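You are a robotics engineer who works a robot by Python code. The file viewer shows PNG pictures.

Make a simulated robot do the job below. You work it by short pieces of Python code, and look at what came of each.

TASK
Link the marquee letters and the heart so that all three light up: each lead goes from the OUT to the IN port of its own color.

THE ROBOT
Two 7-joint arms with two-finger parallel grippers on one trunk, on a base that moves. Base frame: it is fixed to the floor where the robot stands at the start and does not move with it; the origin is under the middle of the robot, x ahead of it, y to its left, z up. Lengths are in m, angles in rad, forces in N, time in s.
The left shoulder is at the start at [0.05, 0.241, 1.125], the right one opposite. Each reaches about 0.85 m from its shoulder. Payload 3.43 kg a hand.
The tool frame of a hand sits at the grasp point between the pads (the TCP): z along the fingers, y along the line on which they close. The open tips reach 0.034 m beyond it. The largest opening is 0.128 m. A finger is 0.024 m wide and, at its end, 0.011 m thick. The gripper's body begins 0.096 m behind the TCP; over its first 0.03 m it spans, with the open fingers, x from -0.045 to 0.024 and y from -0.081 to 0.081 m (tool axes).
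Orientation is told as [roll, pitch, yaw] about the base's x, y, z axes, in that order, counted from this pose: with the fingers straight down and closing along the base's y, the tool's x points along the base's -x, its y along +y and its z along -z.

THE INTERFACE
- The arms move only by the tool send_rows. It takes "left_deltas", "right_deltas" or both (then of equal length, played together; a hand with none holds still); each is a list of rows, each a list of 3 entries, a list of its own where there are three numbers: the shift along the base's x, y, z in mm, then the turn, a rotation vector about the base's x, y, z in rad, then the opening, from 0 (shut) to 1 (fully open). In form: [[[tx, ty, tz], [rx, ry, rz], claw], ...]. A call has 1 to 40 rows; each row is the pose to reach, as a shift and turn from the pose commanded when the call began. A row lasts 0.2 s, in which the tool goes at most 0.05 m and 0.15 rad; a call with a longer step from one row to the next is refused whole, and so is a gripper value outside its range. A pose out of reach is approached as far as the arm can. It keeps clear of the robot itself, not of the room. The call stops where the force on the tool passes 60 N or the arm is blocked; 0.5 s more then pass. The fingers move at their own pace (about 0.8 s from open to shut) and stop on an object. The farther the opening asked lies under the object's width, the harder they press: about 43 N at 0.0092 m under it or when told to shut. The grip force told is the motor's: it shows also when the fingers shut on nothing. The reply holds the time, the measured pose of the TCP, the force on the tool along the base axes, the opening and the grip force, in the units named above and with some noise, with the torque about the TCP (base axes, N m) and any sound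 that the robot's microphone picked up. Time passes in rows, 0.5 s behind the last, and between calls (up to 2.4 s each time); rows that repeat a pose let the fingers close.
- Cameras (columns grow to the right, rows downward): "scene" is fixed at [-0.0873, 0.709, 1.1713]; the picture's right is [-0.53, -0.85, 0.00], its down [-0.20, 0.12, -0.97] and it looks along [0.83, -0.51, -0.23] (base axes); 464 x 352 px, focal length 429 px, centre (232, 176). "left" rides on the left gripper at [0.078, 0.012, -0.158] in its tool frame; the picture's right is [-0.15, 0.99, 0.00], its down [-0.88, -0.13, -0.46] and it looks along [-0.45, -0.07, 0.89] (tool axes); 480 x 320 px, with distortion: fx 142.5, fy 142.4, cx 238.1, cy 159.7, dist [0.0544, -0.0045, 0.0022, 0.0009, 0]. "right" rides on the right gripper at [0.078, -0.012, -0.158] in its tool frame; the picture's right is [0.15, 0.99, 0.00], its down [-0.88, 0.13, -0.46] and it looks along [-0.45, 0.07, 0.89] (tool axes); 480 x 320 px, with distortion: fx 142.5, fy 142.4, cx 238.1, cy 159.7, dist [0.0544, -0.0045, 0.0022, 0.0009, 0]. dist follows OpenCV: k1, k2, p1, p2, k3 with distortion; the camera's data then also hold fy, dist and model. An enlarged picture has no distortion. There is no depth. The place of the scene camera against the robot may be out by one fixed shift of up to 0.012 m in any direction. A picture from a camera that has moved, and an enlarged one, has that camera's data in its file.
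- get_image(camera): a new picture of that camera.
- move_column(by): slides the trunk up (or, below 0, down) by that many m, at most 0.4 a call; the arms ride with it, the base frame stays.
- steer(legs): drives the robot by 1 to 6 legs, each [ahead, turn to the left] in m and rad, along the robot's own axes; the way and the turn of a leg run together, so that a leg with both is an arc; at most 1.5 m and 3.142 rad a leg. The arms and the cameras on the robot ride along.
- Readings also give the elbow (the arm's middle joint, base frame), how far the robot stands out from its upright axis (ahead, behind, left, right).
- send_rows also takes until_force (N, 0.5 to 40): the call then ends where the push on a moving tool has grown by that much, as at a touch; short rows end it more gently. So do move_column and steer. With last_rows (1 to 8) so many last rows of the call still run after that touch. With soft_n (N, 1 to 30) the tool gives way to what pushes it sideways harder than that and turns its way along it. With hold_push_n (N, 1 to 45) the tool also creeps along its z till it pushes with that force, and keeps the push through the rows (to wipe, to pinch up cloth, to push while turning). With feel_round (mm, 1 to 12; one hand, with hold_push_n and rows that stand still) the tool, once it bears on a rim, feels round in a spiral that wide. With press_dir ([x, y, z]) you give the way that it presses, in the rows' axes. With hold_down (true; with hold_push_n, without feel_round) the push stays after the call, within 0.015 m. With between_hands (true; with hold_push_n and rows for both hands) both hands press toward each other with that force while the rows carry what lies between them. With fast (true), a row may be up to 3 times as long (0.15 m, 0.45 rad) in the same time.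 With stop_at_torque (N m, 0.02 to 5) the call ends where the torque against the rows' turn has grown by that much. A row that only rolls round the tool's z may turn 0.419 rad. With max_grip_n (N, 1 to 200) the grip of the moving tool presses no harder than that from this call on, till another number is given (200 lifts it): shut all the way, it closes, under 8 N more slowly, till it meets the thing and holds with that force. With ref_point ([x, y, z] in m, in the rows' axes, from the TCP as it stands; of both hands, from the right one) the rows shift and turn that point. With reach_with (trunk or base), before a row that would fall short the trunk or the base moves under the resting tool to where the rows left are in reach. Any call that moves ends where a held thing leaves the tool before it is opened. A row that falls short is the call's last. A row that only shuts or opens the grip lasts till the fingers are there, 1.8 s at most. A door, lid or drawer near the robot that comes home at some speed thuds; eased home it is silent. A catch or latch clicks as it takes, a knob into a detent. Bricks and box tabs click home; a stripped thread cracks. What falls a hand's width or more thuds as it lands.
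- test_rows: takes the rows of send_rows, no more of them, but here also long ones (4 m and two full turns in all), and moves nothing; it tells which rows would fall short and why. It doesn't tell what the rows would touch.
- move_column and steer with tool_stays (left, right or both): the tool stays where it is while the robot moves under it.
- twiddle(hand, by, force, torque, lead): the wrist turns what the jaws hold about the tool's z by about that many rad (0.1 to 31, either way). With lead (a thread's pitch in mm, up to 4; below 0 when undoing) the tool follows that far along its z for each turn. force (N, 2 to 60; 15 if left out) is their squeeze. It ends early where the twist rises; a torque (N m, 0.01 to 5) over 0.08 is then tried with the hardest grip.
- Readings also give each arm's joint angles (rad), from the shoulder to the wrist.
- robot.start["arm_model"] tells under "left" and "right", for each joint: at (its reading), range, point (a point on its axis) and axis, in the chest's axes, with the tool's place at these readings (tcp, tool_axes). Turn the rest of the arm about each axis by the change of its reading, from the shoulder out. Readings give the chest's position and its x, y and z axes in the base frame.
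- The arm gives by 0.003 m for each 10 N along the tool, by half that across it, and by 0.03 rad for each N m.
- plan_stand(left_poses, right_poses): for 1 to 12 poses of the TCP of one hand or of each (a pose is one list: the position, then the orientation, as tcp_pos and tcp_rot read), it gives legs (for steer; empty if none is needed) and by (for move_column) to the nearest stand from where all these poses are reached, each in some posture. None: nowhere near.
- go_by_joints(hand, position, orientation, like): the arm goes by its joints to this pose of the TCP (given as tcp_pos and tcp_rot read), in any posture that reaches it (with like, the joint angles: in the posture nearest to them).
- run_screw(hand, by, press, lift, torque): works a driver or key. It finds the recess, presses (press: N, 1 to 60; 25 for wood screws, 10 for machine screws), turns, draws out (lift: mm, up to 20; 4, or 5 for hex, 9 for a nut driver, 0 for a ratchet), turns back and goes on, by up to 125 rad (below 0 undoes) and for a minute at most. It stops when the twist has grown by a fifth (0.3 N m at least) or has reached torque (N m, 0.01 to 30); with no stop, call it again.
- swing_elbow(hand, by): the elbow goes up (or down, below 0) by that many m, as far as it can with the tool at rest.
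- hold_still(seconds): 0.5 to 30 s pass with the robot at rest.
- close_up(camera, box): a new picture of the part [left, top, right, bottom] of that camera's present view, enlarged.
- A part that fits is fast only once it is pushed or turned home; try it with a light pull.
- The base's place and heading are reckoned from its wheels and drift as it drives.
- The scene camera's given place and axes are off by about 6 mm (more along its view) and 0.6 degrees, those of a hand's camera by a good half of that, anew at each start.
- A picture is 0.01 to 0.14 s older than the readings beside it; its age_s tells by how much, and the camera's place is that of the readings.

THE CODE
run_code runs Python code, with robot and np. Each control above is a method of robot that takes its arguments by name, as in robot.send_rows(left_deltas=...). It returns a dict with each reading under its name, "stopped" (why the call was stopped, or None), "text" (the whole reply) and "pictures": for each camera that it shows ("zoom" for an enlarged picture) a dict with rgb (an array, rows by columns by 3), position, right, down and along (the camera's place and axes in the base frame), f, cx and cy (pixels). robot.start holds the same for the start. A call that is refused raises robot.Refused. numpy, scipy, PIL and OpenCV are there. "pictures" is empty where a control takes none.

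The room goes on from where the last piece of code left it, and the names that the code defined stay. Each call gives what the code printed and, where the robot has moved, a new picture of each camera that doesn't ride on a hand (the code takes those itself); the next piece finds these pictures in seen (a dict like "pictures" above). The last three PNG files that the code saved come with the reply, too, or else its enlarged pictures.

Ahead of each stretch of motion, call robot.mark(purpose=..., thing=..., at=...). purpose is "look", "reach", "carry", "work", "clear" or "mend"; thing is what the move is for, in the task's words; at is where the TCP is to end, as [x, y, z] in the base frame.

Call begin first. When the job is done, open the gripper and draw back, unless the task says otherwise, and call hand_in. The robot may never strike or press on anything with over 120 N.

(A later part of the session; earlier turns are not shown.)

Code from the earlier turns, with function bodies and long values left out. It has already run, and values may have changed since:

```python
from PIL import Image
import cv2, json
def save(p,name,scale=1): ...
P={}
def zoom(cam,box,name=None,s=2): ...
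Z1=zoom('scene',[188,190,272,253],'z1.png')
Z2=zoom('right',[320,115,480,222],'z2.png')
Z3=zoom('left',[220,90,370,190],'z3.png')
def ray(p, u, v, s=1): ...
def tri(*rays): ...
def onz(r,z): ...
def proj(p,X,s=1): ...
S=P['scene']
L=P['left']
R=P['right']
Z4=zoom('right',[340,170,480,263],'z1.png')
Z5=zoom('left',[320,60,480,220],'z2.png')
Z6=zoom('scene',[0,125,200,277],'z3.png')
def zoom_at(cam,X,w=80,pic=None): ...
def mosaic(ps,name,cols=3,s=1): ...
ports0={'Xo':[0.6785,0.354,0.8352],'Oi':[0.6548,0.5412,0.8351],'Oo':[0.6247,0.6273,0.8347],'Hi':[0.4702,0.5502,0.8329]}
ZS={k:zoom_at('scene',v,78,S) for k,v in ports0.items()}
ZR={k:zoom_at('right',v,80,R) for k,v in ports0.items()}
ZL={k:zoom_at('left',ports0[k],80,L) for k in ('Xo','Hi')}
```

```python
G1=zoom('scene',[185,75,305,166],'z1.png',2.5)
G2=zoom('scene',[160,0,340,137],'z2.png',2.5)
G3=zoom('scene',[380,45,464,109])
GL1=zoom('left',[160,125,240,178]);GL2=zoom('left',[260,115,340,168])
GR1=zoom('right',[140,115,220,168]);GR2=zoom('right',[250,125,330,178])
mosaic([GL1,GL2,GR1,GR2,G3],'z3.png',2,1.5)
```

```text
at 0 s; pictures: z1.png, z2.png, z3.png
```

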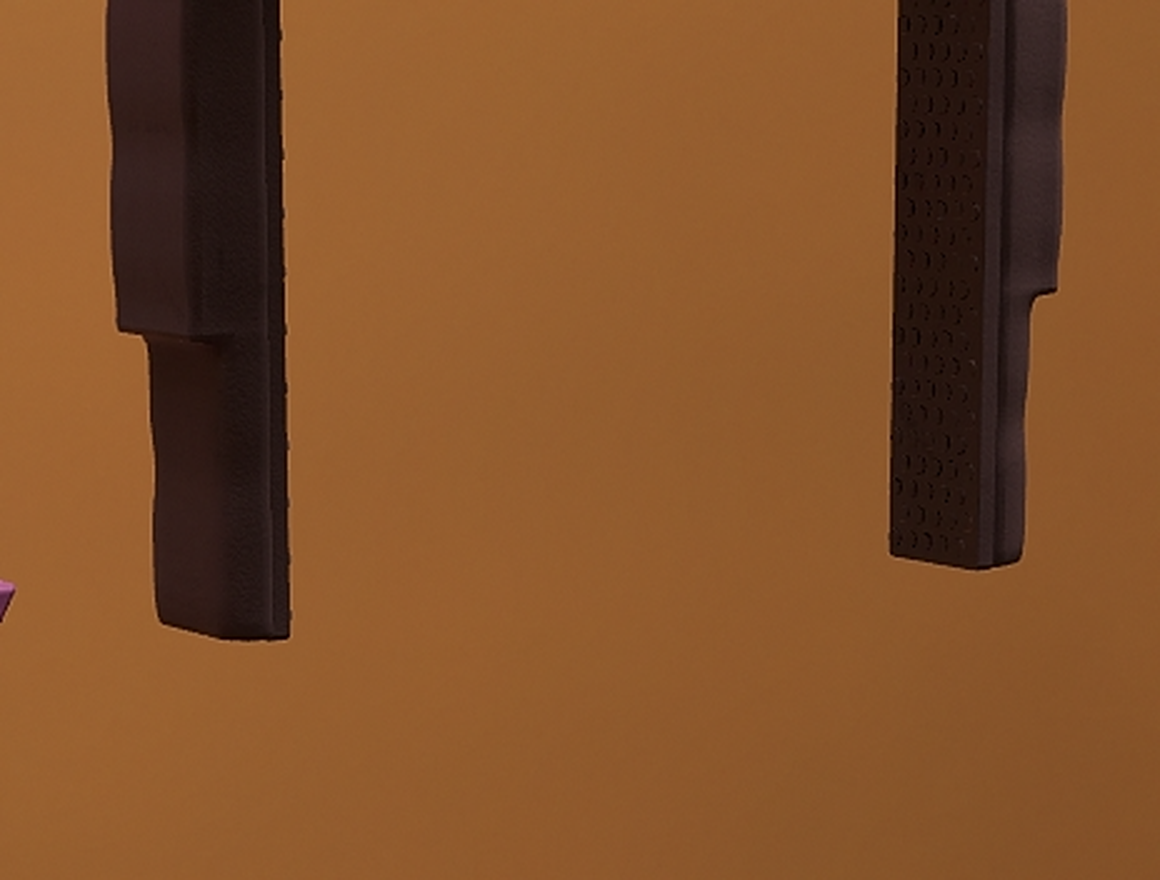

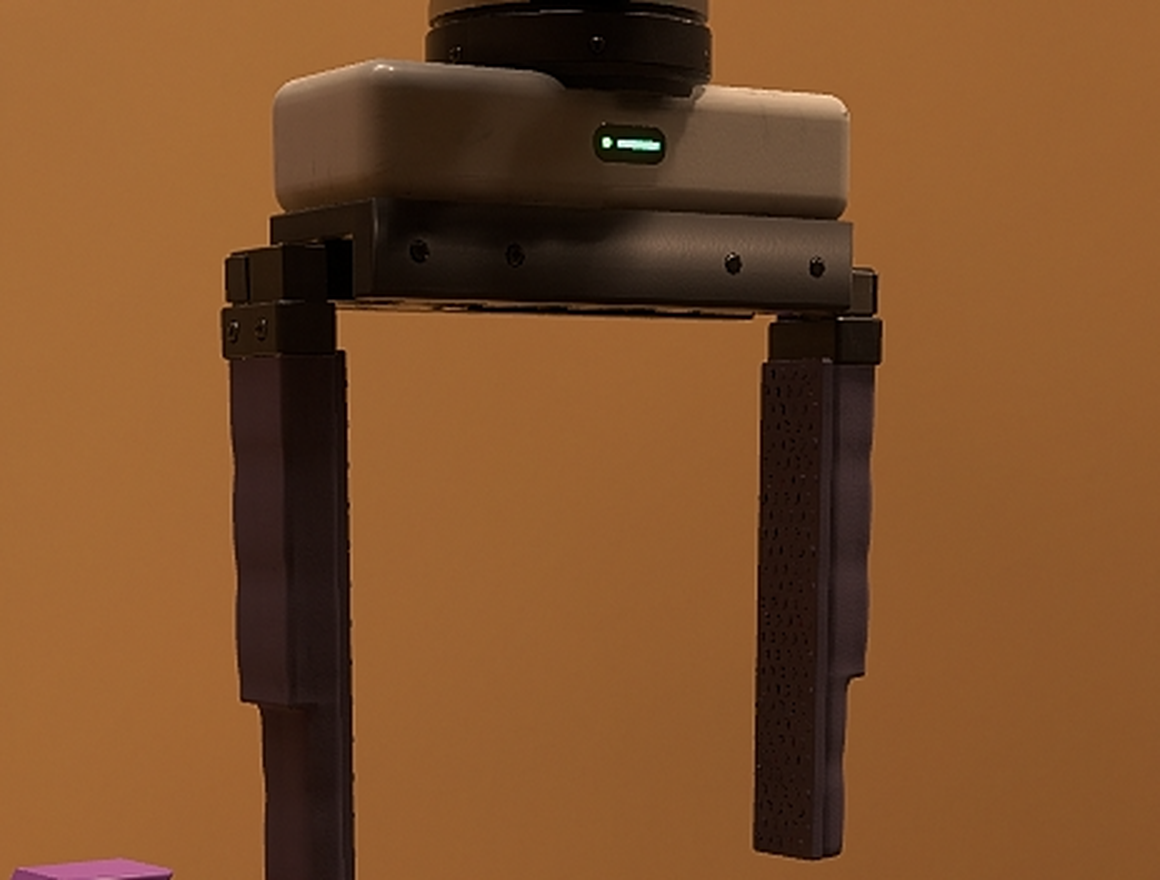

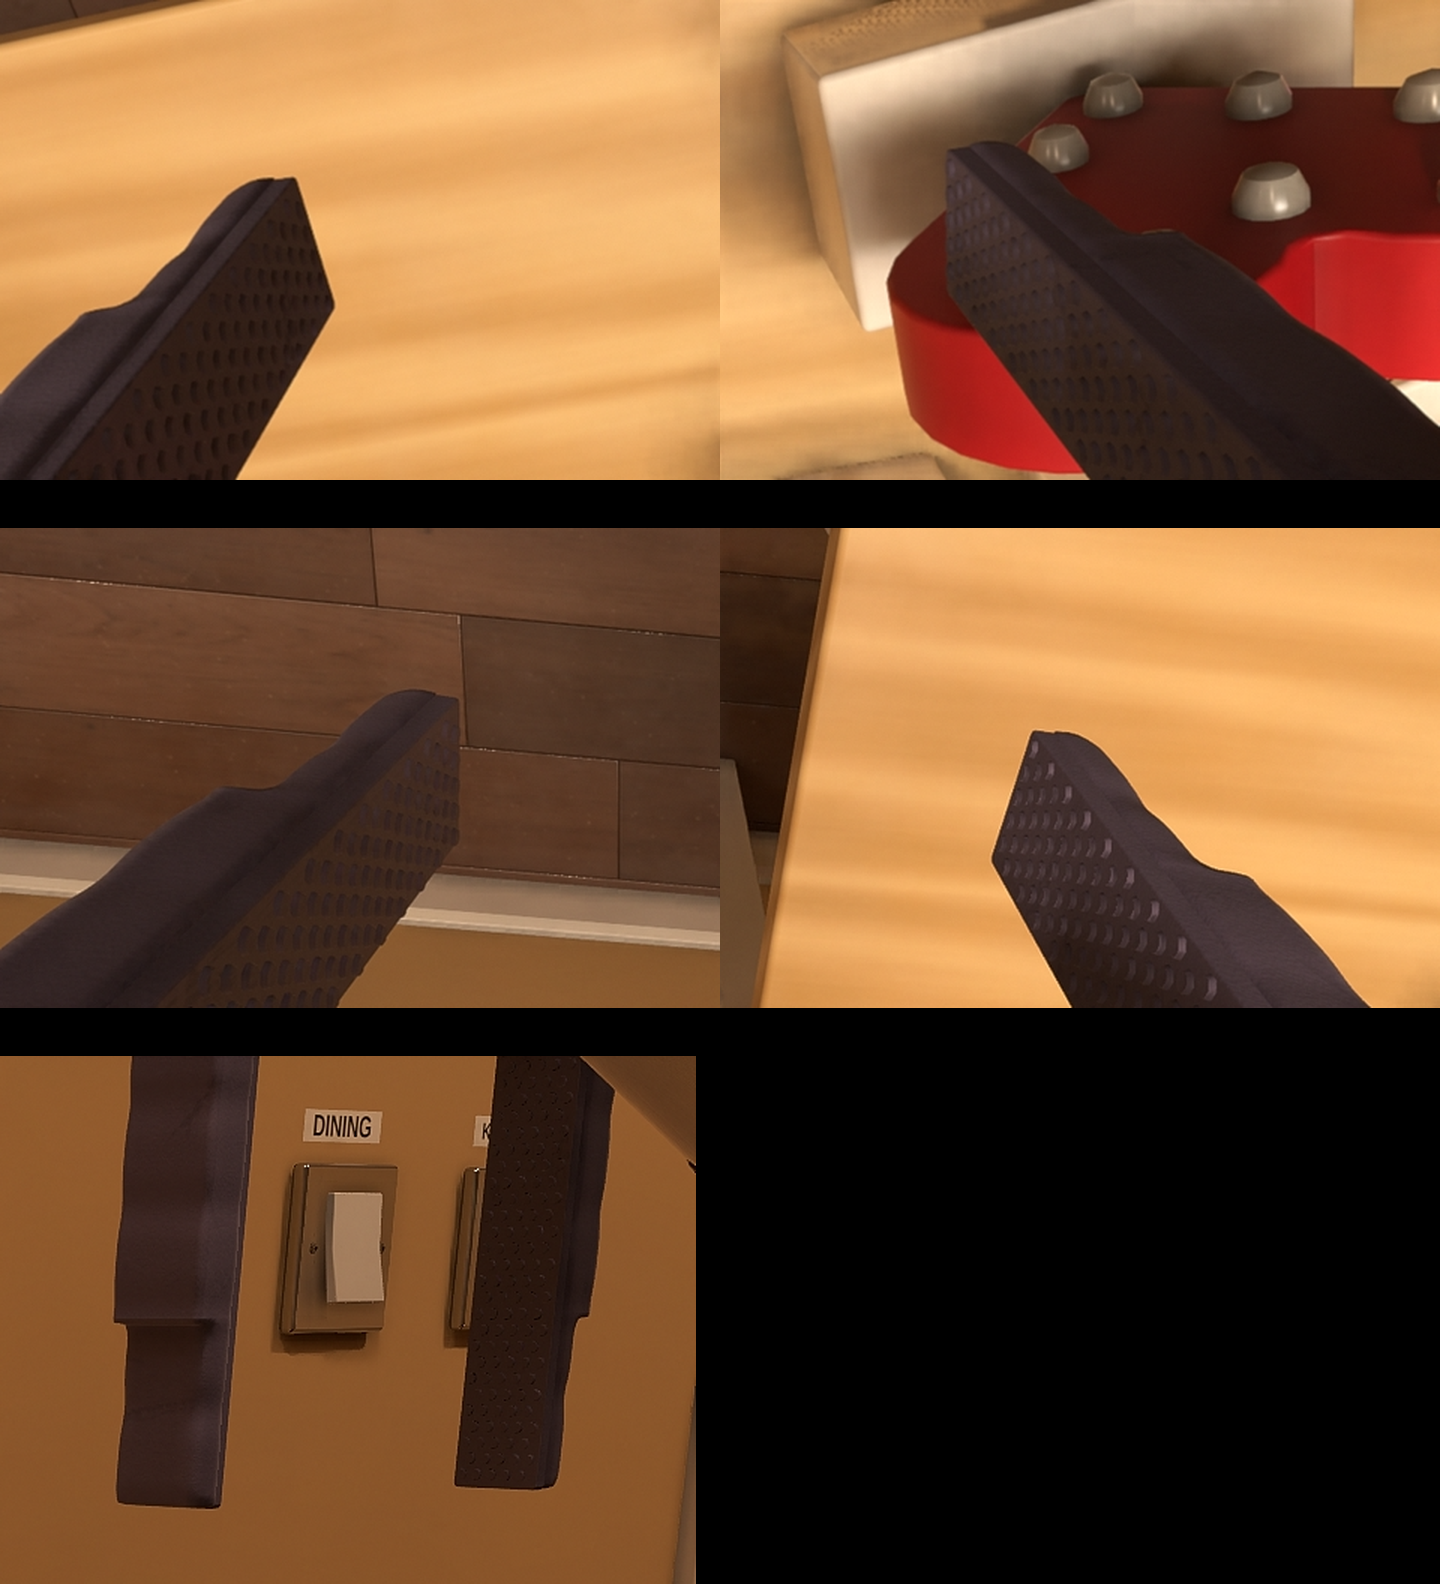

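```python
from scipy.spatial.transform import Rotation as Rot
from scipy.optimize import least_squares
R0=np.diag([-1.,1,-1])
def toolR(rpy): return Rot.from_euler('xyz',rpy).as_matrix()@R0
def toRPY(Rm): return Rot.from_matrix(Rm@R0.T).as_euler('xyz')
def camR(p): 
    M=np.stack([p['right'],p['down'],p['along']],1); U,_,Vt=np.linalg.svd(M); return U@Vt
CAL={c:np.zeros(6) for c in('scene','left','right')}
def corr(p,cam,cal=None):
    c=(cal or CAL)[cam]; M=camR(p); q=dict(p)
    q['position']=np.asarray(p['position'])+M@c[:3]
    M2=M@Rot.from_rotvec(c[3:]).as_matrix()
    q['right'],q['down'],q['along']=M2.T
    return q
st=robot.start
Lp=np.array([0.4596,0.3413,1.1165]);Rp=np.array([0.4927,-0.125,1.1567])
obs=[] # (cam,pic,u,v,s,pointname or xyz, sigma px(saved))
def O(cam,p,u,v,s,X,sig=1.5): obs.append((cam,p,u,v,s,X,sig))
def tip(p0,sx,sy): return p0+np.array([sx*0.012,sy*0.064,-0.034])
O('left',GL1,297,177,1.5,tip(Lp,-1,-1),4);O('left',GL1,335,306,1.5,tip(Lp,1,-1),4)
O('left',GL2,947-720,150,1.5,tip(Lp,-1,1),4);O('left',GL2,947-720,292,1.5,tip(Lp,1,1),4)
O('right',GR1,459,698-528,1.5,tip(Rp,-1,-1),4);O('right',GR1,459,840-528,1.5,tip(Rp,1,-1),4)
O('right',GR2,1032-720,730-528,1.5,tip(Rp,-1,1),4);O('right',GR2,991-720,860-528,1.5,tip(Rp,1,1),4)
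O('scene',G1,290,638,2.5,tip(Lp,-1,1),4);O('scene',G1,978,570,2.5,tip(Lp,-1,-1),4);O('scene',G1,890,554,2.5,tip(Lp,1,-1),4)
O('scene',G3,221,1507-1056,1.5,tip(Rp,-1,1),4);O('scene',G3,536,1489-1056,1.5,tip(Rp,-1,-1),4);O('scene',G3,455,1485-1056,1.5,tip(Rp,1,-1),4)
for o in obs: print(o[0],proj(o[1],o[5],o[4])-o[2:4])
O('scene',ZS['Xo'],375,281,1.5,'Xo');O('scene',ZS['Oi'],1091-720,299,1.5,'Oi');O('scene',ZS['Oo'],376,828-528,1.5,'Oo');O('scene',ZS['Hi'],1086-720,803-528,1.5,'Hi')
O('right',ZR['Xo'],377,249,1.5,'Xo');O('right',ZR['Oi'],1106-720,252,1.5,'Oi');O('right',ZR['Oo'],386,777-528,1.5,'Oo');O('right',ZR['Hi'],1158-720,797-528,1.5,'Hi',3)
O('left',ZL['Xo'],367,237,1.5,'Xo');O('left',ZL['Hi'],1098-720,241,1.5,'Hi',2)
O('scene',S,961,627,2.5,'tc');O('left',L,329,339,2.5,'tc');O('right',R,663,283,2.5,'tc')
O('scene',S,486,670,2.5,'Htfr');O('right',ZR['Hi'],912-720,823-528,1.5,'Htfr',3);O('left',ZL['Hi'],733-720,373,1.5,'Htfr',3)
O('scene',ZS['Hi'],866-720,686-528,1.5,'Htfl',5);O('right',ZR['Hi'],1375-720,832-528,1.5,'Htfl',3);O('left',ZL['Hi'],1269-720,225,1.5,'Htfl',3)
O('scene',ZS['Xo'],203,369,1.5,'Htbr',4);O('right',ZR['Oi'],1069-720,106,1.5,'Htbr',3);O('left',GL2,864-720,331,1.5,'Htbr',3)
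O('scene',ZS['Xo'],495,113,1.5,'Xtfr',4);O('right',ZR['Xo'],351,291,1.5,'Xtfr',3);O('left',ZL['Xo'],286,300,1.5,'Xtfr',3)
O('scene',ZS['Xo'],501,404,1.5,'Xbfr',4);O('right',ZR['Xo'],246,196,1.5,'Xbfr',3);O('left',ZL['Xo'],283,202,1.5,'Xbfr',3)
O('right',ZR['Oi'],1014-720,319,1.5,'Xtfl',3);O('left',ZL['Xo'],707,231,1.5,'Xtfl',3)
O('scene',ZS['Oo'],168,728-528,1.5,'Otfl',5);O('right',ZR['Oo'],578,814-528,1.5,'Otfl',3)
def bundle(obs,verbose=True):
    names=sorted({o[5] for o in obs if isinstance(o[5],str)})
    X0=[tri(*[ray(o[1],o[2],o[3],o[4]) for o in obs if isinstance(o[5],str) and o[5]==n])[0] for n in names]
    cams=['scene','left','right']
    def un(x): return {c:x[6*i:6*i+6] for i,c in enumerate(cams)},{n:x[18+3*i:21+3*i] for i,n in enumerate(names)}
    def f(x):
        cal,pts=un(x);r=[]
        for c,p,u,v,s,X,sig in obs:
            r+=list((proj(corr(p,c,cal),pts[X] if isinstance(X,str) else X,s)-[u,v])/sig)
        r+=list(cal['scene']/[.008,.008,.01,.008,.008,.008])
        for c in cams[1:]: r+=list(cal[c]/[.002,.002,.003,.004,.004,.004])
        return np.array(r)
    s=least_squares(f,np.concatenate([np.zeros(18)]+X0),x_scale=1e-3)
    cal,pts=un(s.x)
    if verbose: print('rms',np.sqrt(np.mean(s.fun**2)),'max',np.abs(s.fun).max(),np.abs(s.fun).argmax()//2)
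    return cal,pts
cal,pts=bundle(obs)
print(cal)
for k,v in pts.items():print(k,v)
CAL=cal
```

```text
left [-6.5051 11.5997]
left [-3.1597 15.269 ]
left [-10.4747  14.6856]
left [-9.9964 17.1618]
right [11.5655 -6.6912]
right [11.1131 -4.4787]
right [ -5.698  -14.7939]
right [ -5.9676 -12.151 ]
scene [ -0.7145 -41.7853]
scene [-14.1217 -32.6538]
scene [-15.1242 -32.2296]
scene [ -9.7375 -15.8602]
scene [-16.1195 -11.9693]
scene [-17.5975 -11.8372]
rms 0.4952835426016661 max 1.6958115609046303 8
{'scene': array([ 0.0017, -0.0048,  0.0023,  0.0022, -0.0052,  0.0068]), 'left': array([-0.0003,  0.002 ,  0.0009, -0.0013, -0.0042, -0.0006]), 'right': array([ 0.0003, -0.0017,  0.0038,  0.0007,  0.0008, -0.0044])}
Hi [0.4732 0.548  0.8378]
Htbr [0.5777 0.4362 0.872 ]
Htfl [0.4692 0.5819 0.8712]
Htfr [0.4899 0.4248 0.8723]
Oi [0.6528 0.5405 0.8382]
Oo [0.623  0.6255 0.8379]
Otfl [0.6126 0.6581 0.8711]
Xbfr [0.6812 0.319  0.799 ]
Xo [0.6778 0.3526 0.8388]
Xtfl [0.6721 0.478  0.8709]
Xtfr [0.6805 0.3186 0.8721]
tc [ 0.4831 -0.0313  0.7986]
at 0 s; pictures: none, as the robot has not moved
```

```python
TZ=0.799
def unit(v): v=np.asarray(v,float);return v/np.linalg.norm(v)
def frame(fr,fl):
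    a=unit(np.r_[(fl-fr)[:2],0]) # to the left
    n=np.array([a[1],-a[0],0])   # into the base (ahead)
    c=(fr+fl)/2+n*0.045;c[2]=TZ
    return dict(c=c,a=a,n=n)
FH=frame(pts['Htfr'],pts['Htfl']);FX=frame(pts['Xtfr'],pts['Xtfl']);FO=frame(pts['Oi'],pts['Oo'])
for F in (FH,FX,FO): print(F,np.degrees(np.arctan2(F['n'][1],F['n'][0])))
def onplane(r,p0,n):
    o,d=r;return o+d*((p0-o)@n)/(d@n)
def loc(F,X): X=X-F['c'];return np.array([X@F['n'],X@F['a'],X[2]+TZ])
cZ6=corr(Z6,'scene');cZ4=corr(Z4,'right');cZ3=corr(Z3,'left');cZ1=corr(Z1,'scene')
print('X top right front',loc(FX,tri(ray(cZ6,863,50,2),ray(cZ4,431,460,2))[0]))
print('X top right back',loc(FX,tri(ray(cZ6,834,41,2),ray(cZ4,384,518,2))[0]))
print('X top left front',loc(FX,tri(ray(cZ6,546,81,2),ray(cZ4,787,485,2))[0]))
print('H notch front',loc(FH,tri(ray(cZ6,632,322,2),ray(cZ3,686,328,2))[0]))
print('H bulb',loc(FH,tri(ray(cZ6,648,385,2),ray(cZ3,655,279,2))[0]))
for uv in [(365,420),(420,312),(520,278),(760,236),(866,340),(820,480),(690,680),(390,520)]:
    print('H',loc(FH,onplane(ray(cZ6,*uv,2),FH['c']-0.018*FH['n'],FH['n'])))
for uv in [(76,380),(130,180),(250,118),(330,135),(422,255),(245,607)]:
    print('O',loc(FO,onplane(ray(cZ6,*uv,2),FO['c']-0.018*FO['n'],FO['n'])))
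zc=TZ+0.007
for n,uvs in dict(rn=[(266,409),(303,402),(409,380),(447,374)],rf=[(60,277),(96,270),(196,252),(230,245)],pn=[(879,327),(851,333),(762,358),(724,365)],pf=[(599,212),(574,217),(486,237),(452,245)]).items():
    q=[onz(ray(cZ1,*uv,2),zc) for uv in uvs];print(n,*q,[round(np.linalg.norm(q[i+1]-q[i]),4) for i in range(3)])
red=[(447,374),(600,360),(735,338),(800,318),(825,270),(800,232),(720,210),(620,202),(470,220),(350,238),(230,245)]
q=np.array([onz(ray(cZ1,*uv,2),TZ+0.003) for uv in red]);print(q,np.linalg.norm(np.diff(q,axis=0),axis=1).sum())
pur=[(724,365),(600,415),(480,455),(340,473),(220,467),(120,452),(105,355),(200,322),(330,287),(452,245)]
q=np.array([onz(ray(cZ1,*uv,2),TZ+0.003) for uv in pur]);print(q,np.linalg.norm(np.diff(q,axis=0),axis=1).sum())
print([onz(ray(corr(ZL['Xo'],'left'),*uv,1.5),TZ+.002) for uv in[(0,392),(55,385),(113,396)]])
```

```text
{'c': array([0.5242, 0.5093, 0.799 ]), 'a': array([-0.1308,  0.9914,  0.    ]), 'n': array([0.9914, 0.1308, 0.    ])} 7.515871071168201
{'c': array([0.7212, 0.4007, 0.799 ]), 'a': array([-0.0528,  0.9986,  0.    ]), 'n': array([0.9986, 0.0528, 0.    ])} 3.0272468132528383
{'c': array([0.6804, 0.5979, 0.799 ]), 'a': array([-0.331 ,  0.9436,  0.    ]), 'n': array([0.9436, 0.331 , 0.    ])} 19.33138674138509
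X top right front [-0.0182 -0.0722  1.053 ]
X top right back [ 0.014  -0.0745  1.0542]
X top left front [-0.0189  0.0727  1.0534]
H notch front [-0.0183  0.0002  1.0042]
H bulb [-0.0283  0.0006  0.9855]
H [-0.018   0.0872  0.9908]
H [-0.018   0.0682  1.0201]
H [-0.018   0.0367  1.0251]
H [-0.018  -0.047   1.0252]
H [-0.018  -0.087   0.9818]
H [-0.018  -0.0663  0.9354]
H [-0.018  -0.0125  0.8771]
H [-0.018   0.0826  0.9585]
O [-0.018   0.0691  0.9756]
O [-0.018   0.0429  1.0404]
O [-0.018  -0.0022  1.0555]
O [-0.018  -0.0323  1.0449]
O [-0.018  -0.066   0.9926]
O [-0.018   0.0196  0.8757]
rn [0.8034 0.2191 0.806 ] [0.8029 0.2098 0.806 ] [0.8024 0.1821 0.806 ] [0.8011 0.1727 0.806 ] [np.float64(0.0093), np.float64(0.0277), np.float64(0.0095)]
rf [0.9129 0.2159 0.806 ] [0.9129 0.206  0.806 ] [0.912  0.1786 0.806 ] [0.9123 0.1688 0.806 ] [np.float64(0.0099), np.float64(0.0274), np.float64(0.0098)]
pn [0.7736 0.0698 0.806 ] [0.7737 0.0779 0.806 ] [0.7707 0.1055 0.806 ] [0.7715 0.1157 0.806 ] [np.float64(0.0081), np.float64(0.0278), np.float64(0.0102)]
pf [0.8846 0.0767 0.806 ] [0.8845 0.0843 0.806 ] [0.8828 0.1117 0.806 ] [0.882  0.1222 0.806 ] [np.float64(0.0076), np.float64(0.0274), np.float64(0.0105)]
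[[0.8107 0.1669 0.802 ]
 [0.7995 0.1317 0.802 ]
 [0.7951 0.0963 0.802 ]
 [0.7986 0.0749 0.802 ]
 [0.8249 0.0486 0.802 ]
 [0.8532 0.0362 0.802 ]
 [0.8794 0.0428 0.802 ]
 [0.8992 0.0607 0.802 ]
 [0.9075 0.1013 0.802 ]
 [0.9114 0.1347 0.802 ]
 [0.9231 0.163  0.802 ]] 0.32178358211315744
[[0.7808 0.1093 0.802 ]
 [0.7683 0.152  0.802 ]
 [0.7613 0.1883 0.802 ]
 [0.7685 0.22   0.802 ]
 [0.7861 0.2404 0.802 ]
 [0.8065 0.2546 0.802 ]
 [0.866  0.2278 0.802 ]
 [0.8747 0.1976 0.802 ]
 [0.8805 0.1583 0.802 ]
 [0.8924 0.1159 0.802 ]] 0.3462629630497017
[array([0.7657, 0.173 , 0.801 ]), array([0.7653, 0.1995, 0.801 ]), array([0.7756, 0.2251, 0.801 ])]
at 0 s; pictures: none, as the robot has not moved
```

```python
cR=corr(R,'right');cL=corr(L,'left');cS=corr(S,'scene')
for uv in [(620,82),(750,106),(835,3)]: print('R',onz(ray(cR,*uv,2.5),0.08))
for uv in [(320,140),(460,120),(260,70),(160,0)]: print('L',onz(ray(cL,*uv,2.5),0.08))
print('leg foot',onz(ray(cR,630,262,2.5),0),onz(ray(cR,644,262,2.5),0),onz(ray(cL,512,277,2.5),0))
print('leg foot left',onz(ray(cL,1045,146,2.5),0),onz(ray(cL,1043,166,2.5),0))
print('rail',[onz(ray(cZ1,*uv,2),TZ) for uv in[(0,288),(677,141)]], onplane(ray(cS,612,468,2.5),np.array([0.97,0,0]),np.array([1.,0,0])))
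cZ5=corr(Z5,'left')
print('doily',[onz(ray(cZ5,*uv,2),TZ) for uv in[(557,210),(700,106),(841,190),(720,300),(590,347),(545,310)]])
zoom('left',[40,0,240,133],'z1.png');zoom('right',[200,0,360,106],'z2.png');zoom('scene',[200,200,400,352],'z3.png')
```

```text
R [ 0.1091 -0.1214  0.08  ]
R [0.1088 0.2286 0.08  ]
R [-0.0921  0.356   0.08  ]
L [ 0.1151 -0.3551  0.08  ]
L [0.1201 0.0242 0.08  ]
L [-0.0287 -0.4242  0.08  ]
L [-0.1604 -0.5696  0.08  ]
leg foot [ 0.5356 -0.0018  0.    ] [0.5287 0.0456 0.    ] [0.5252 0.0368 0.    ]
leg foot left [0.4253 1.5907 0.    ] [0.4741 1.6055 0.    ]
rail [array([0.9323, 0.223 , 0.799 ]), array([0.9446, 0.0124, 0.799 ])] [0.97   0.0127 0.8416]
doily [array([0.5232, 0.7541, 0.799 ]), array([0.4623, 0.836 , 0.799 ]), array([0.5391, 0.9637, 0.799 ]), array([0.6187, 0.907 , 0.799 ]), array([0.6475, 0.8129, 0.799 ]), array([0.6069, 0.7659, 0.799 ])]
at 0 s; pictures: z1.png, z2.png, z3.png
```

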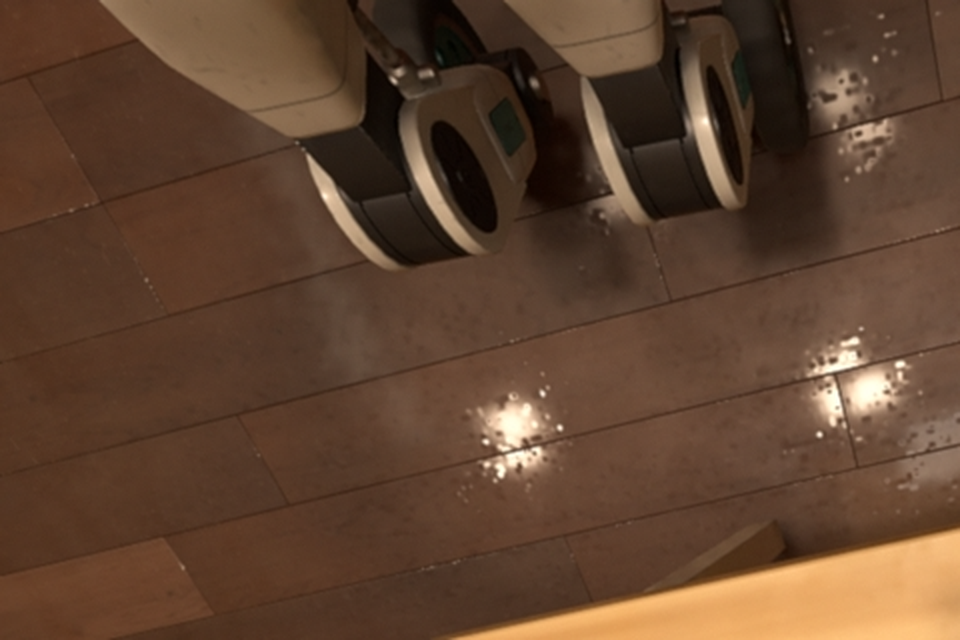

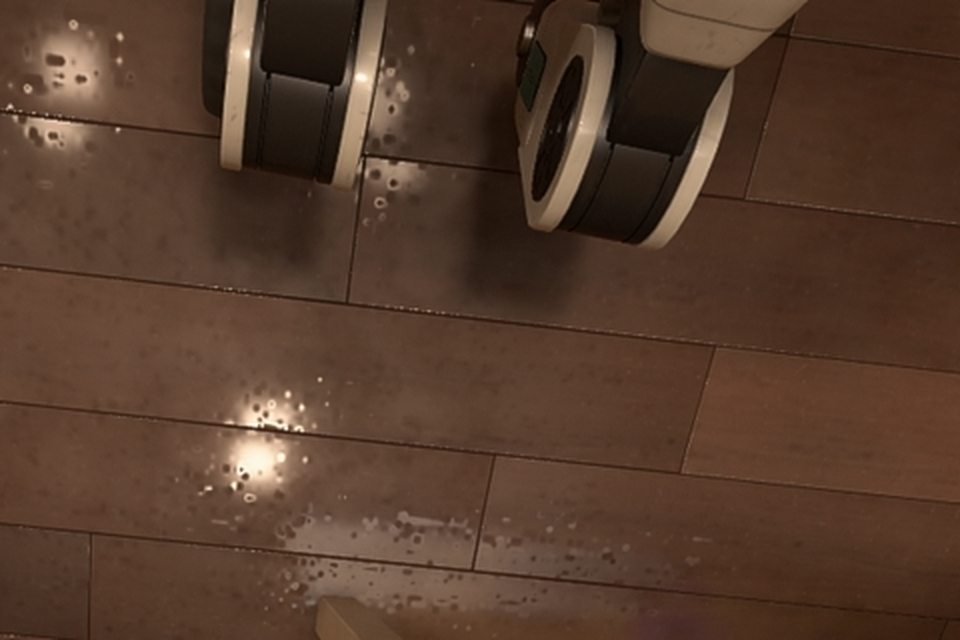

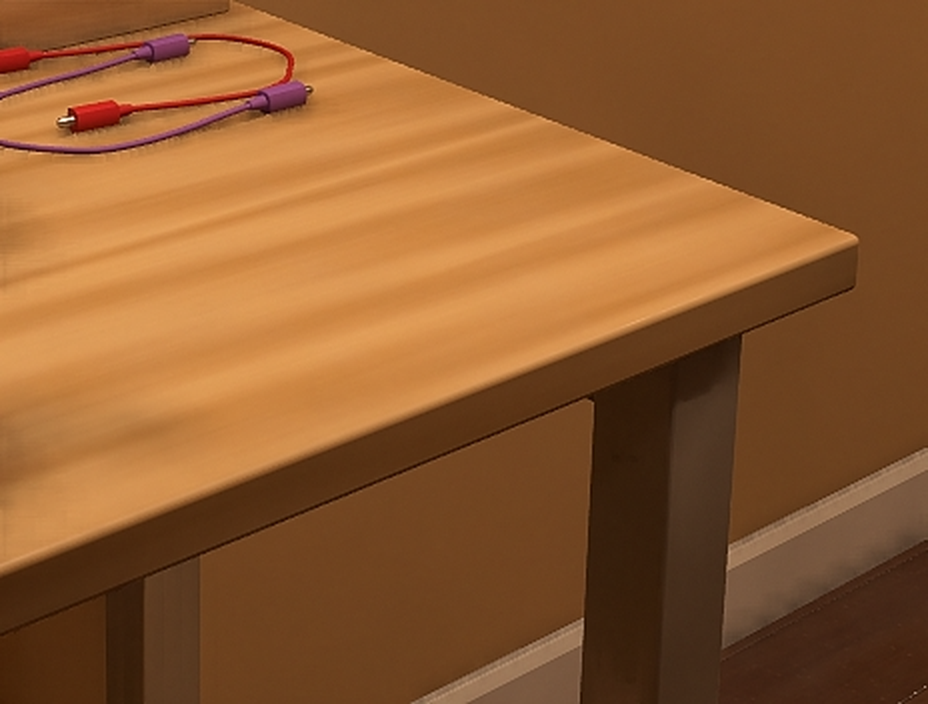

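```python
AM=robot.start['arm_model']
def rodr(a,t):
    K=np.array([[0,-a[2],a[1]],[a[2],0,-a[0]],[-a[1],a[0],0]]);return np.eye(3)+np.sin(t)*K+(1-np.cos(t))*K@K
AMn={h:dict(at=np.array(AM[h]['at']),pt=np.array(AM[h]['point']),ax=np.array([unit(a) for a in AM[h]['axis']]),tcp=np.array(AM[h]['tcp']),T=np.array(AM[h]['tool_axes']).T,rng=np.array(AM[h]['range'])) for h in('left','right')}
def fk(h,q,base=(0,0,0,1.125)):
    m=AMn[h];Rm=rodr([0,0,1],base[2]);t=np.array([base[0],base[1],base[3]]);ps=[];axs=[]
    for i in range(7):
        ps.append(Rm@m['pt'][i]+t);axs.append(Rm@m['ax'][i])
        Ri=rodr(m['ax'][i],q[i]-m['at'][i]);t=t+Rm@(m['pt'][i]-Ri@m['pt'][i]);Rm=Rm@Ri
    return Rm@m['tcp']+t,Rm@m['T'],np.array(ps),np.array(axs)
def ik(h,p,Rt,q0,base,it=60,center=0.0):
    m=AMn[h];q=np.array(q0,float);lo=m['rng'][:,0]+.03;hi=m['rng'][:,1]-.03
    for k in range(it):
        x,Rm,ps,axs=fk(h,q,base)
        e=np.r_[p-x,0.3*Rot.from_matrix(Rt@Rm.T).as_rotvec()]
        if np.linalg.norm(e)<2e-4 and (center==0 or k>it//2):break
        J=np.r_[np.cross(axs,x-ps).T,0.3*axs.T]
        Ji=J.T@np.linalg.inv(J@J.T+1e-4*np.eye(6));dq=Ji@e
        if center and k<it//2:
            u=(q-(lo+hi)/2)/((hi-lo)/2);dq+=(np.eye(7)-Ji@J)@(-center*u**3)
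        dq*=min(1,0.4/np.abs(dq).max());q=np.clip(q+dq,lo,hi)
    return q,np.linalg.norm(e)
def margin(h,q): r=AMn[h]['rng'];return np.minimum(q-r[:,0],r[:,1]-q).min()
def boxpts(x0,x1,y0,y1,z0,z1,d=0.008):
    g=[np.linspace(a,b,max(2,int(np.ceil((b-a)/d))+1)) for a,b in((x0,x1),(y0,y1),(z0,z1))]
    G=np.stack(np.meshgrid(*g,indexing='ij'),-1);m=np.ones(G.shape[:3],bool);m[1:-1,1:-1,1:-1]=False
    return G[m]
def cyl(r,z0,z1):
    return np.array([[r*np.cos(a),r*np.sin(a),z] for a in np.arange(0,6.28,0.3) for z in np.linspace(z0,z1,max(2,int((z1-z0)/0.012)))])
BODY=np.r_[boxpts(-.045,.024,-.068,.068,-.152,-.096),boxpts(.024,.092,-.03,.03,-.18,-.145),cyl(.036,-.19,-.15),cyl(.05,-.28,-.19)]
def fingers(gap):
    o=[]
    for s in(1,-1):
        for (t,z0,z1) in((.011,0.0,.034),(.018,-.096,0.002)):
            b=boxpts(-.012,.012,gap/2,gap/2+t,z0,z1);b[:,1]*=s;o.append(b)
    return np.concatenate(o)
def sdbox(q,h):
    d=np.abs(q)-h;return np.linalg.norm(np.maximum(d,0),axis=-1)+np.minimum(d.max(-1),0)
def sdpoly(P2,poly):
    poly=np.array(poly);a=poly;b=np.roll(poly,-1,0);e=b-a;w=P2[:,None]-a[None]
    t=np.clip((w*e).sum(-1)/(e*e).sum(-1),0,1);d=np.linalg.norm(w-t[...,None]*e,axis=-1).min(1)
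    c=e[None,:,0]*w[...,1]-e[None,:,1]*w[...,0];ins=(c>0).all(1)|(c<0).all(1)
    return np.where(ins,-d,d)
def sym(l): return l+[(-a,z) for a,z in l[::-1]]
POLY=dict(H=sym([(.012,.872),(.083,.955),(.09,.985),(.082,1.01),(.055,1.028)]),O=sym([(.025,.872),(.055,.905),(.071,.965),(.06,1.02),(.028,1.056)]),X=sym([(.075,.872),(.075,1.056)]))
FR=dict(H=FH,O=FO,X=FX)
def dists(W):
    out={}
    for k,F in FR.items():
        d=W-F['c'];q=np.stack([d@F['n'],d@F['a'],W[:,2]],1)
        out[k+'b']=sdbox(q-[0,0,.8355],[.045,.08,.0365])
        d2=sdpoly(q[:,1:],POLY[k]);dn=np.abs(q[:,0]+.005)-.024
        out[k+'s']=np.hypot(np.maximum(d2,0),np.maximum(dn,0))+np.minimum(np.maximum(d2,dn),0)
        if k=='X': out['sw']=sdbox(q-[-.051,.04,.838],[.008,.02,.007])
    d=W-[.4831,-.0313,0];q=np.stack([d@[.9981,.061,0],d@[-.061,.9981,0],W[:,2]],1)
    out['T']=sdbox(q-[.28,.85,TZ-.015],[.28,.85,.015])
    return out
def mind(W,r=0):
    d=dists(W);k=min(d,key=lambda k:d[k].min());return round(float(d[k].min()-r),4),k
def grip_R(p,phi,rho,s):
    p=unit(p);d=rodr(p,rho)@np.array([0,0,-1.])   # rho>0: hand comes from the right of the pin direction
    z=np.cos(phi)*d+np.sin(phi)*p;x=s*(-np.cos(phi)*p+np.sin(phi)*d)
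    return np.stack([x,np.cross(z,x),z],1)
PN={'Xo':FX['n'],'Oi':FO['n'],'Oo':FO['n'],'Hi':FH['n']}
FG=fingers(0.03);FG=FG[FG[:,2]<0]
for port in('Oi','Oo'):
  for s in(1,-1):
    print(port,'s',s)
    for phi in (0,10,20,30,40):
        row=[]
        for rho in ((0,20,30,40,50,60,70) if port=='Oi' else (0,-10,-20,-30,-40,-50,-60)):
            Rt=grip_R(PN[port],np.radians(phi),np.radians(rho),s);best=[]
            for so in(0,0.018):
                tcp=pts[port]-PN[port]*(0.017+so)-Rt@[0.003*s,0,0.03]
                best.append(mind(np.r_[BODY,FG]@Rt.T+tcp))
            b=min(best);row.append('%4d:%4.0f%-2s'%(rho,b[0]*1000,b[1]))
        print('  phi',phi,*row)
```

```text
Oi s 1
  phi 0    0: -15Os   20: -24Xs   30: -24Xs   40: -24Xs   50: -24Xs   60: -30Xb   70: -36Xb
  phi 10    0: -24Hs   20: -23Hs   30: -19Hs   40: -15Xs   50: -19Xs   60: -26Xb   70: -36Xb
  phi 20    0: -24Hs   20: -24Hs   30: -23Hs   40:  -4Hs   50:  -1Xb   60: -12Xb   70: -12Xb
  phi 30    0: -24Hs   20: -24Hs   30: -24Hs   40: -20Hs   50: -12Hs   60:   1Hs   70:   9T 
  phi 40    0: -24Hs   20: -24Hs   30: -24Hs   40: -24Hs   50: -23Hs   60: -12Hs   70:  -1Hb
Oi s -1
  phi 0    0: -24Os   20: -21Xs   30: -24Xs   40: -24Xs   50: -24Xs   60: -30Xb   70: -36Xb
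  phi 10    0: -23Os   20: -22Xs   30: -24Xs   40: -24Xs   50: -24Xs   60: -24Xs   70: -24Xs
  phi 20    0: -24Hs   20: -22Hs   30: -17Hs   40: -22Xs   50: -24Xs   60: -24Xs   70: -24Xs
  phi 30    0: -24Hs   20: -24Hs   30: -24Hs   40: -24Hs   50: -23Hs   60: -10Hs   70:  -2Xs
  phi 40    0: -24Hs   20: -24Hs   30: -24Hs   40: -24Hs   50: -24Hs   60: -16Hs   70:  -5Hb
Oo s 1
  phi 0    0: -15Hs  -10: -15Os  -20: -15Os  -30: -15Os  -40:   2Ob  -50:   2Ob  -60:   2Ob
  phi 10    0: -23Hs  -10: -11Hs  -20:   8Os  -30:   8Os  -40:   8Ob  -50:   8Ob  -60:   8Ob
  phi 20    0: -24Hs  -10: -16Hs  -20: -12Hs  -30:  -4Hs  -40:  15Hs  -50:  15Ob  -60:  15Ob
  phi 30    0: -24Hs  -10: -24Hs  -20: -24Hs  -30: -13Hs  -40:   6Hs  -50:  15Hb  -60:  19Hb
  phi 40    0: -24Hs  -10: -24Hs  -20: -23Hs  -30: -15Hs  -40:  -0Hs  -50:   9Hb  -60:  13Hb
Oo s -1
  phi 0    0: -24Os  -10: -14Os  -20:   2Ob  -30:   2Ob  -40:   2Ob  -50:   2Ob  -60:   2Ob
  phi 10    0: -23Os  -10:  -8Hs  -20:  -7Hs  -30:  -3Hs  -40:   8Ob  -50:   8Ob  -60:   8Ob
  phi 20    0: -24Hs  -10: -24Hs  -20: -23Hs  -30: -13Hs  -40:   8Hs  -50:  15Ob  -60:  15Ob
  phi 30    0: -24Hs  -10: -24Hs  -20: -24Hs  -30: -14Hs  -40:   0Hs  -50:  15Hb  -60:  19Hb
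  phi 40    0: -24Hs  -10: -24Hs  -20: -23Hs  -30: -15Hs  -40:  -0Hs  -50:   9Hb  -60:  13Hb
at 0 s; pictures: none, as the robot has not moved
```

```python
BODY=np.r_[boxpts(-.024,.024,-.067,.067,-.152,-.096),boxpts(-.045,-.024,-.035,.035,-.152,-.096),boxpts(.024,.092,-.03,.03,-.18,-.145),cyl(.036,-.19,-.15),cyl(.05,-.28,-.19)]
port='Oi'
for s in(1,-1):
    print(port,'s',s)
    for phi in (18,21,24,27,30,33,36):
        row=[]
        for rho in (40,45,50,55,60,65,70):
            Rt=grip_R(PN[port],np.radians(phi),np.radians(rho),s);best=[]
            for so in(0,0.015):
                tcp=pts[port]-PN[port]*(0.015+so)-Rt@[0,0,0.032]
                best.append(mind(np.r_[BODY,FG]@Rt.T+tcp))
            b=min(best);row.append('%4d:%4.0f%-2s'%(rho,b[0]*1000,b[1]))
        print('  phi',phi,*row)
zoom('scene',[380,0,464,64],'z1.png')
print(robot.test_rows(right_deltas=[[[0,0,-50],[0,0,1.57],1]]))
```

```text
Oi s 1
  phi 18   40:  -3Hs   45:   9Xs   50:   6Xb   55:   6Xb   60:   3Xb   65:  -8Xb   70: -12Xb
  phi 21   40:  -4Hs   45:   8Hs   50:  13Xb   55:  10sw   60:   4Xb   65:  -5Xb   70:  -5Xb
  phi 24   40:  -6Hs   45:   2Hs   50:   4Hs   55:  11Hs   60:   5Xb   65:   2Xb   70:   2Xb
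  phi 27   40: -10Hs   45:  -7Hs   50:  -3Hs   55:   3Hs   60:   9Hs   65:   9Xb   70:   9Xb
  phi 30   40: -18Hs   45: -16Hs   50: -10Hs   55:  -3Hs   60:   3Hs   65:  10Hs   70:  10T 
  phi 33   40: -23Hs   45: -21Hs   50: -15Hs   55:  -9Hs   60:  -3Hs   65:   4Hs   70:   8T 
  phi 36   40: -24Hs   45: -24Hs   50: -20Hs   55: -13Hs   60:  -7Hs   65:   0Hs   70:   5Hb
Oi s -1
  phi 18   40: -24Xs   45: -24Xs   50: -24Xs   55: -24Xs   60: -24Xs   65: -24Xs   70: -23Xs
  phi 21   40: -18Xs   45: -20Xs   50: -23Xs   55: -24Xs   60: -24Xs   65: -24Xs   70: -24Xs
  phi 24   40: -12Hs   45: -11Xs   50: -14Xs   55: -16Xs   60: -18Xs   65: -20Xs   70: -19Xs
  phi 27   40: -13Hs   45:  -7Hs   50:  -4Xs   55:  -6Xs   60:  -8Xs   65: -10Xs   70: -10Xs
  phi 30   40: -18Hs   45: -16Hs   50: -10Hs   55:  -3Hs   60:   2Xs   65:   0Xs   70:  -1Xs
  phi 33   40: -23Hs   45: -21Hs   50: -15Hs   55:  -9Hs   60:  -3Hs   65:   4Hs   70:   5Xb
  phi 36   40: -24Hs   45: -24Hs   50: -20Hs   55: -13Hs   60:  -7Hs   65:   0Hs   70:   1Hb
{'stopped': None, 'text': 'right hand would fall short: row 1 (row 1: joint 6, 7 at its end (1 is at the shoulder); short by 0.022 m and 0.716 rad; another posture of the arm reaches the last pose; with reach_with the robot looks for a place from which the rows are in reach)', 'right hand would fall short': 'row 1 (row 1: joint 6, 7 at its end (1 is at the shoulder); short by 0.022 m and 0.716 rad; another posture of the arm reaches the last pose; with reach_with the robot looks for a place from which the rows are in reach)', 'pictures': {}}
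at 0 s; pictures: scene, z1.png
```

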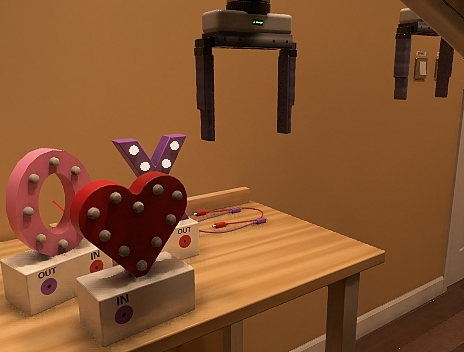

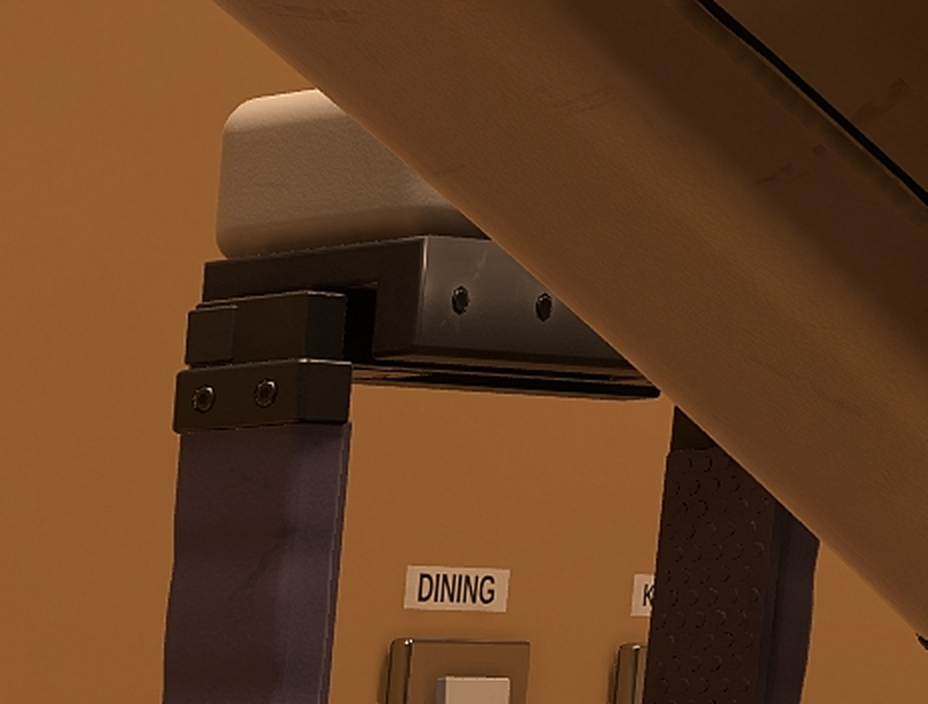

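```python
import time
rad=np.radians
def pose_pick(c,p,phi,s,clear=0.0015):
    Rt=grip_R(p,phi,0,s)
    tipc=np.array([c[0],c[1],TZ+clear+0.012*abs(np.sin(phi))])
    return tipc-Rt[:,2]*0.034,Rt
def pose_port(port,phi,rho,s,so=0):
    Rt=grip_R(PN[port],phi,rho,s);return pts[port]-PN[port]*(0.015+so)-Rt@[0,0,0.032],Rt
rng=np.random.default_rng(0)
def sols(h,pose,base,n=10):
    out={};r=AMn[h]['rng']
    for i in range(n):
        q,e=ik(h,*pose,rng.uniform(r[:,0],r[:,1])*0.8,base,it=50,center=0.2)
        if e<1e-3:
            k=(q[5]>0)
            if k not in out or margin(h,q)>margin(h,out[k]): out[k]=q
    return out
KEY=[('right','redpick',pose_pick([.803,.196],[0,1,0],rad(22),1)),('right','Oi',pose_port('Oi',rad(22),rad(53),1)),
('right','red2',pose_pick([.6,.2],[0,-1,0],rad(15),1)),('right','Xo',pose_port('Xo',rad(20),rad(10),1)),
('left','purp',pose_pick([.772,.092],[0,-1,0],rad(20),1)),('left','Oo',pose_port('Oo',rad(20),rad(-45),1)),('left','Hi',pose_port('Hi',rad(20),rad(-45),1))]
t=time.time()
for base in[(.24,.18,0,1.125),(.25,.04,.3,1.125),(.24,.18,0,1.2)]:
    print(base)
    for h,n,pose in KEY:
        for k,q in sols(h,pose,base).items(): print('  ',n,np.round(q,2),round(margin(h,q),2),'elbow',np.round(fk(h,q,base)[2][3],2))
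print(time.time()-t)
print(robot.plan_stand(left_poses=[list(p)+list(toRPY(Rm)) for h,n,(p,Rm) in KEY if h=='left'],right_poses=[list(p)+list(toRPY(Rm)) for h,n,(p,Rm) in KEY if h=='right'])['text'])
```

```text
(0.24, 0.18, 0, 1.125)
   redpick [ 1.35  0.24 -1.42  1.1  -1.54  1.28  2.38] 0.63 elbow [ 0.59 -0.12  1.06]
   redpick [ 1.22  0.2  -1.16  1.1   1.38 -1.42 -0.78] 0.59 elbow [ 0.58 -0.11  1.03]
   Oi [ 1.17 -0.19 -1.57  1.29  1.09 -0.56  1.39] 0.21 elbow [0.57 0.02 1.01]
   Oi [ 1.2  -0.19 -1.61  1.29 -2.03  0.53 -1.73] 0.21 elbow [0.57 0.02 1.02]
   red2 [ 1.66 -0.07 -1.85  1.58 -1.47  1.55  0.06] 0.33 elbow [ 0.6  -0.02  1.15]
   Xo [ 1.4  -0.14 -1.54  1.55  1.04 -1.48  1.68] 0.26 elbow [0.59 0.   1.07]
   purp [ 1.58  0.07 -1.82  1.1  -1.24  1.06  2.51] 0.47 elbow [0.6  0.42 1.12]
   purp [ 1.34  0.08 -1.4   1.1   1.49 -1.31 -0.6 ] 0.48 elbow [0.59 0.43 1.06]
   Oo [-0.49  0.75  0.86  1.87  1.65 -1.48  0.23] 0.52 elbow [0.2  0.64 0.93]
   Oo [-0.13  2.13 -0.93  1.87  0.59  0.72  1.95] 0.44 elbow [0.32 0.69 1.27]
   Hi [-0.8   0.41  1.14  2.19  1.8  -1.71  0.01] 0.3 elbow [0.1  0.56 0.93]
   Hi [ 0.57  2.24 -1.62  2.19  0.02  0.71  1.98] 0.32 elbow [0.19 0.68 1.27]
(0.25, 0.04, 0.3, 1.125)
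   redpick [ 1.39  0.36 -1.5   1.26  1.56 -1.17 -0.41] 0.77 elbow [ 0.68 -0.18  1.07]
   redpick [ 1.28  0.35 -1.32  1.26 -1.72  1.27  2.72] 0.28 elbow [ 0.67 -0.17  1.04]
   Oi [ 1.08 -0.34 -1.35  0.93 -2.28  0.61 -1.72] 0.06 elbow [0.58 0.02 0.99]
   red2 [ 1.49 -0.14 -1.68  1.33  1.57 -1.71 -2.94] 0.06 elbow [ 0.64 -0.03  1.1 ]
   red2 [ 1.62 -0.16 -1.83  1.33 -1.4   1.58  0.19] 0.24 elbow [ 0.64 -0.02  1.14]
   Xo [ 1.43 -0.26 -1.53  1.23  1.04 -1.48  1.77] 0.14 elbow [0.62 0.01 1.08]
   purp [ 1.26 -0.03 -1.23  0.97  1.4  -1.46 -0.95] 0.37 elbow [0.52 0.34 1.04]
   purp [ 1.33 -0.02 -1.36  0.97 -1.61  1.4   2.2 ] 0.39 elbow [0.52 0.35 1.05]
   Oo [1.73 0.38 2.2  1.11 1.63 1.7  1.9 ] 0.3 elbow [0.46 0.49 1.16]
   Oo [ 0.46  1.   -0.05  1.11  1.73 -1.56 -0.12] 0.44 elbow [0.24 0.56 0.98]
   Hi [2.04 0.5  2.26 1.6  1.13 1.56 1.38] 0.3 elbow [0.41 0.51 1.23]
   Hi [-0.39  1.02  0.62  1.6   1.91 -1.66 -0.2 ] 0.34 elbow [0.11 0.53 0.98]
(0.24, 0.18, 0, 1.2)
   redpick [ 1.1   0.16 -1.16  0.99  1.3  -1.31 -0.87] 0.57 elbow [ 0.57 -0.09  1.07]
   redpick [ 1.51  0.16 -2.01  0.99 -1.03  0.9   2.2 ] 0.55 elbow [ 0.6  -0.09  1.17]
   Oi [ 1.01 -0.22 -1.6   1.13 -2.03  0.45 -1.94] 0.18 elbow [0.54 0.03 1.04]
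   Oi [ 0.84 -0.24 -1.37  1.13  0.99 -0.6   1.03] 0.17 elbow [0.51 0.03 1.  ]
   red2 [ 1.37 -0.06 -1.8   1.5  -1.75  1.61  0.04] 0.34 elbow [ 0.59 -0.02  1.14]
   Xo [ 1.2  -0.14 -1.58  1.49  0.84 -1.42  1.63] 0.26 elbow [0.57 0.   1.09]
   purp [ 1.06 -0.   -1.12  0.99 -2.01  1.36  2.41] 0.4 elbow [0.56 0.4  1.06]
   purp [ 1.09  0.01 -1.19  0.99  1.19 -1.32 -0.72] 0.41 elbow [0.57 0.41 1.06]
   Oo [-0.46  0.66  0.73  1.75  1.58 -1.4   0.05] 0.61 elbow [0.2  0.62 0.98]
   Oo [-0.2   1.88 -0.87  1.75  0.48  0.63  1.92] 0.68 elbow [0.32 0.72 1.28]
   Hi [-0.13  2.02 -1.3   2.06 -2.47 -0.74 -1.83] 0.39 elbow [0.31 0.71 1.31]
   Hi [ 0.05  2.   -1.42  2.06  0.55  0.69  1.42] 0.45 elbow [0.29 0.71 1.31]
2.927016019821167
legs: [[0.0, 0.785], [0.4243, 0.0], [0.0, -0.785]]
by: 0.1
at 0 s; pictures: scene
```

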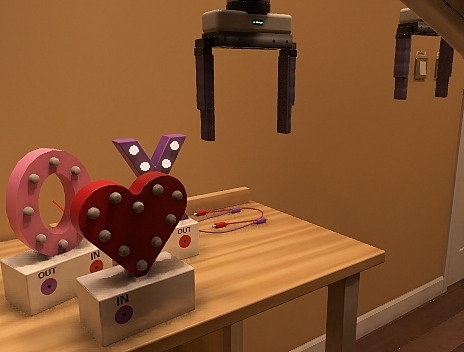

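```python
base=(.27,.24,0,1.19)
for h,n,pose in KEY:
    for k,q in sols(h,pose,base,16).items(): print('  ',n,np.round(q,2),round(margin(h,q),2),'elbow',np.round(fk(h,q,base)[2][3],2))
Rpick=grip_R([0,1,0],rad(22),0,1)
b0=(0,0,0,1.125)
for p in([.48,-.10,1.09],[.5,-.08,1.08],[.45,-.12,1.09]):
    q,e=ik('right',np.array(p),Rpick,[1.8,.3,-1.4,1.3,1.5,-1.8,-.8],b0,center=.2);print(p,q,e)
q,e=ik('right',np.array([.5,-.08,1.08]),Rpick,[1.8,.3,-1.4,1.3,1.5,-1.8,-.8],b0,center=.2);qflip=q
for t in np.linspace(0,1,9):
    x,Rm,ps,_=fk('right',AMn['right']['at']*(1-t)+q*t,b0);print(x,Rm[:,2])
print(toRPY(Rpick))
```

```text
redpick [ 1.17  0.43 -1.35  1.3  -1.66  1.23  2.35] 0.65 elbow [ 0.59 -0.11  1.08]
   redpick [ 1.09  0.41 -1.23  1.3   1.39 -1.3  -0.8 ] 0.7 elbow [ 0.58 -0.11  1.06]
   Oi [ 0.67 -0.04 -1.24  1.5   0.8  -0.78  1.09] 0.36 elbow [0.52 0.03 0.95]
   Oi [ 0.91  0.   -1.51  1.5  -2.29  0.59 -1.78] 0.4 elbow [0.57 0.02 1.  ]
   red2 [ 1.53  0.09 -1.94  1.81 -1.66  1.48  0.17] 0.49 elbow [ 0.63 -0.01  1.17]
   Xo [ 1.04  0.04 -1.45  1.81  0.71 -1.62  1.61] 0.39 elbow [0.59 0.01 1.03]
   Xo [ 1.62 -0.04 -1.94  1.81 -2.03  1.14 -1.16] 0.36 elbow [0.63 0.03 1.2 ]
   purp [ 1.2  -0.09 -1.41  0.98  1.34 -1.22 -0.56] 0.31 elbow [0.61 0.43 1.08]
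   Oo [-0.15  1.97 -0.97  2.02  0.77  0.51  1.6 ] 0.49 elbow [0.35 0.77 1.29]
   Oo [-0.48  0.43  0.8   2.02  1.44 -1.51  0.15] 0.49 elbow [0.21 0.62 0.94]
   Hi [-0.15  2.04 -1.38  2.29  0.87  0.65  1.01] 0.23 elbow [0.34 0.77 1.31]
   Hi [ 1.4   2.34 -2.27  2.29  2.26 -0.65 -0.56] 0.23 elbow [0.12 0.72 1.21]
[0.48, -0.1, 1.09] [ 1.7495  0.6    -1.2364  1.5163  1.922  -1.685  -0.5391] 2.986048535974663e-07
[0.5, -0.08, 1.08] [ 1.7275  0.5191 -1.2415  1.4254  1.8771 -1.6717 -0.5655] 3.405171042637381e-07
[0.45, -0.12, 1.09] [ 1.7528  0.7062 -1.2258  1.6597  1.9652 -1.68   -0.4934] 2.3705768705778952e-07
[ 0.4925 -0.125   1.1562] [ 0.0006  0.0006 -1.    ]
[0.4752 0.0046 1.1868] [-0.0849  0.5701 -0.8171]
[0.4679 0.085  1.2868] [-0.1254  0.9314 -0.3416]
[0.5097 0.0924 1.3951] [0.0442 0.9847 0.1685]
[0.5963 0.0473 1.4405] [0.4064 0.8163 0.4104]
[ 0.6795 -0.0075  1.3892] [0.7563 0.6078 0.2422]
[ 0.7    -0.0408  1.2681] [ 0.8425  0.4905 -0.223 ]
[ 0.6309 -0.0552  1.1445] [ 0.5512  0.4544 -0.6998]
[ 0.5  -0.08  1.08] [ 0.      0.3746 -0.9272]
[ 0.     -0.384   1.5708]
at 0 s; pictures: none, as the robot has not moved
```

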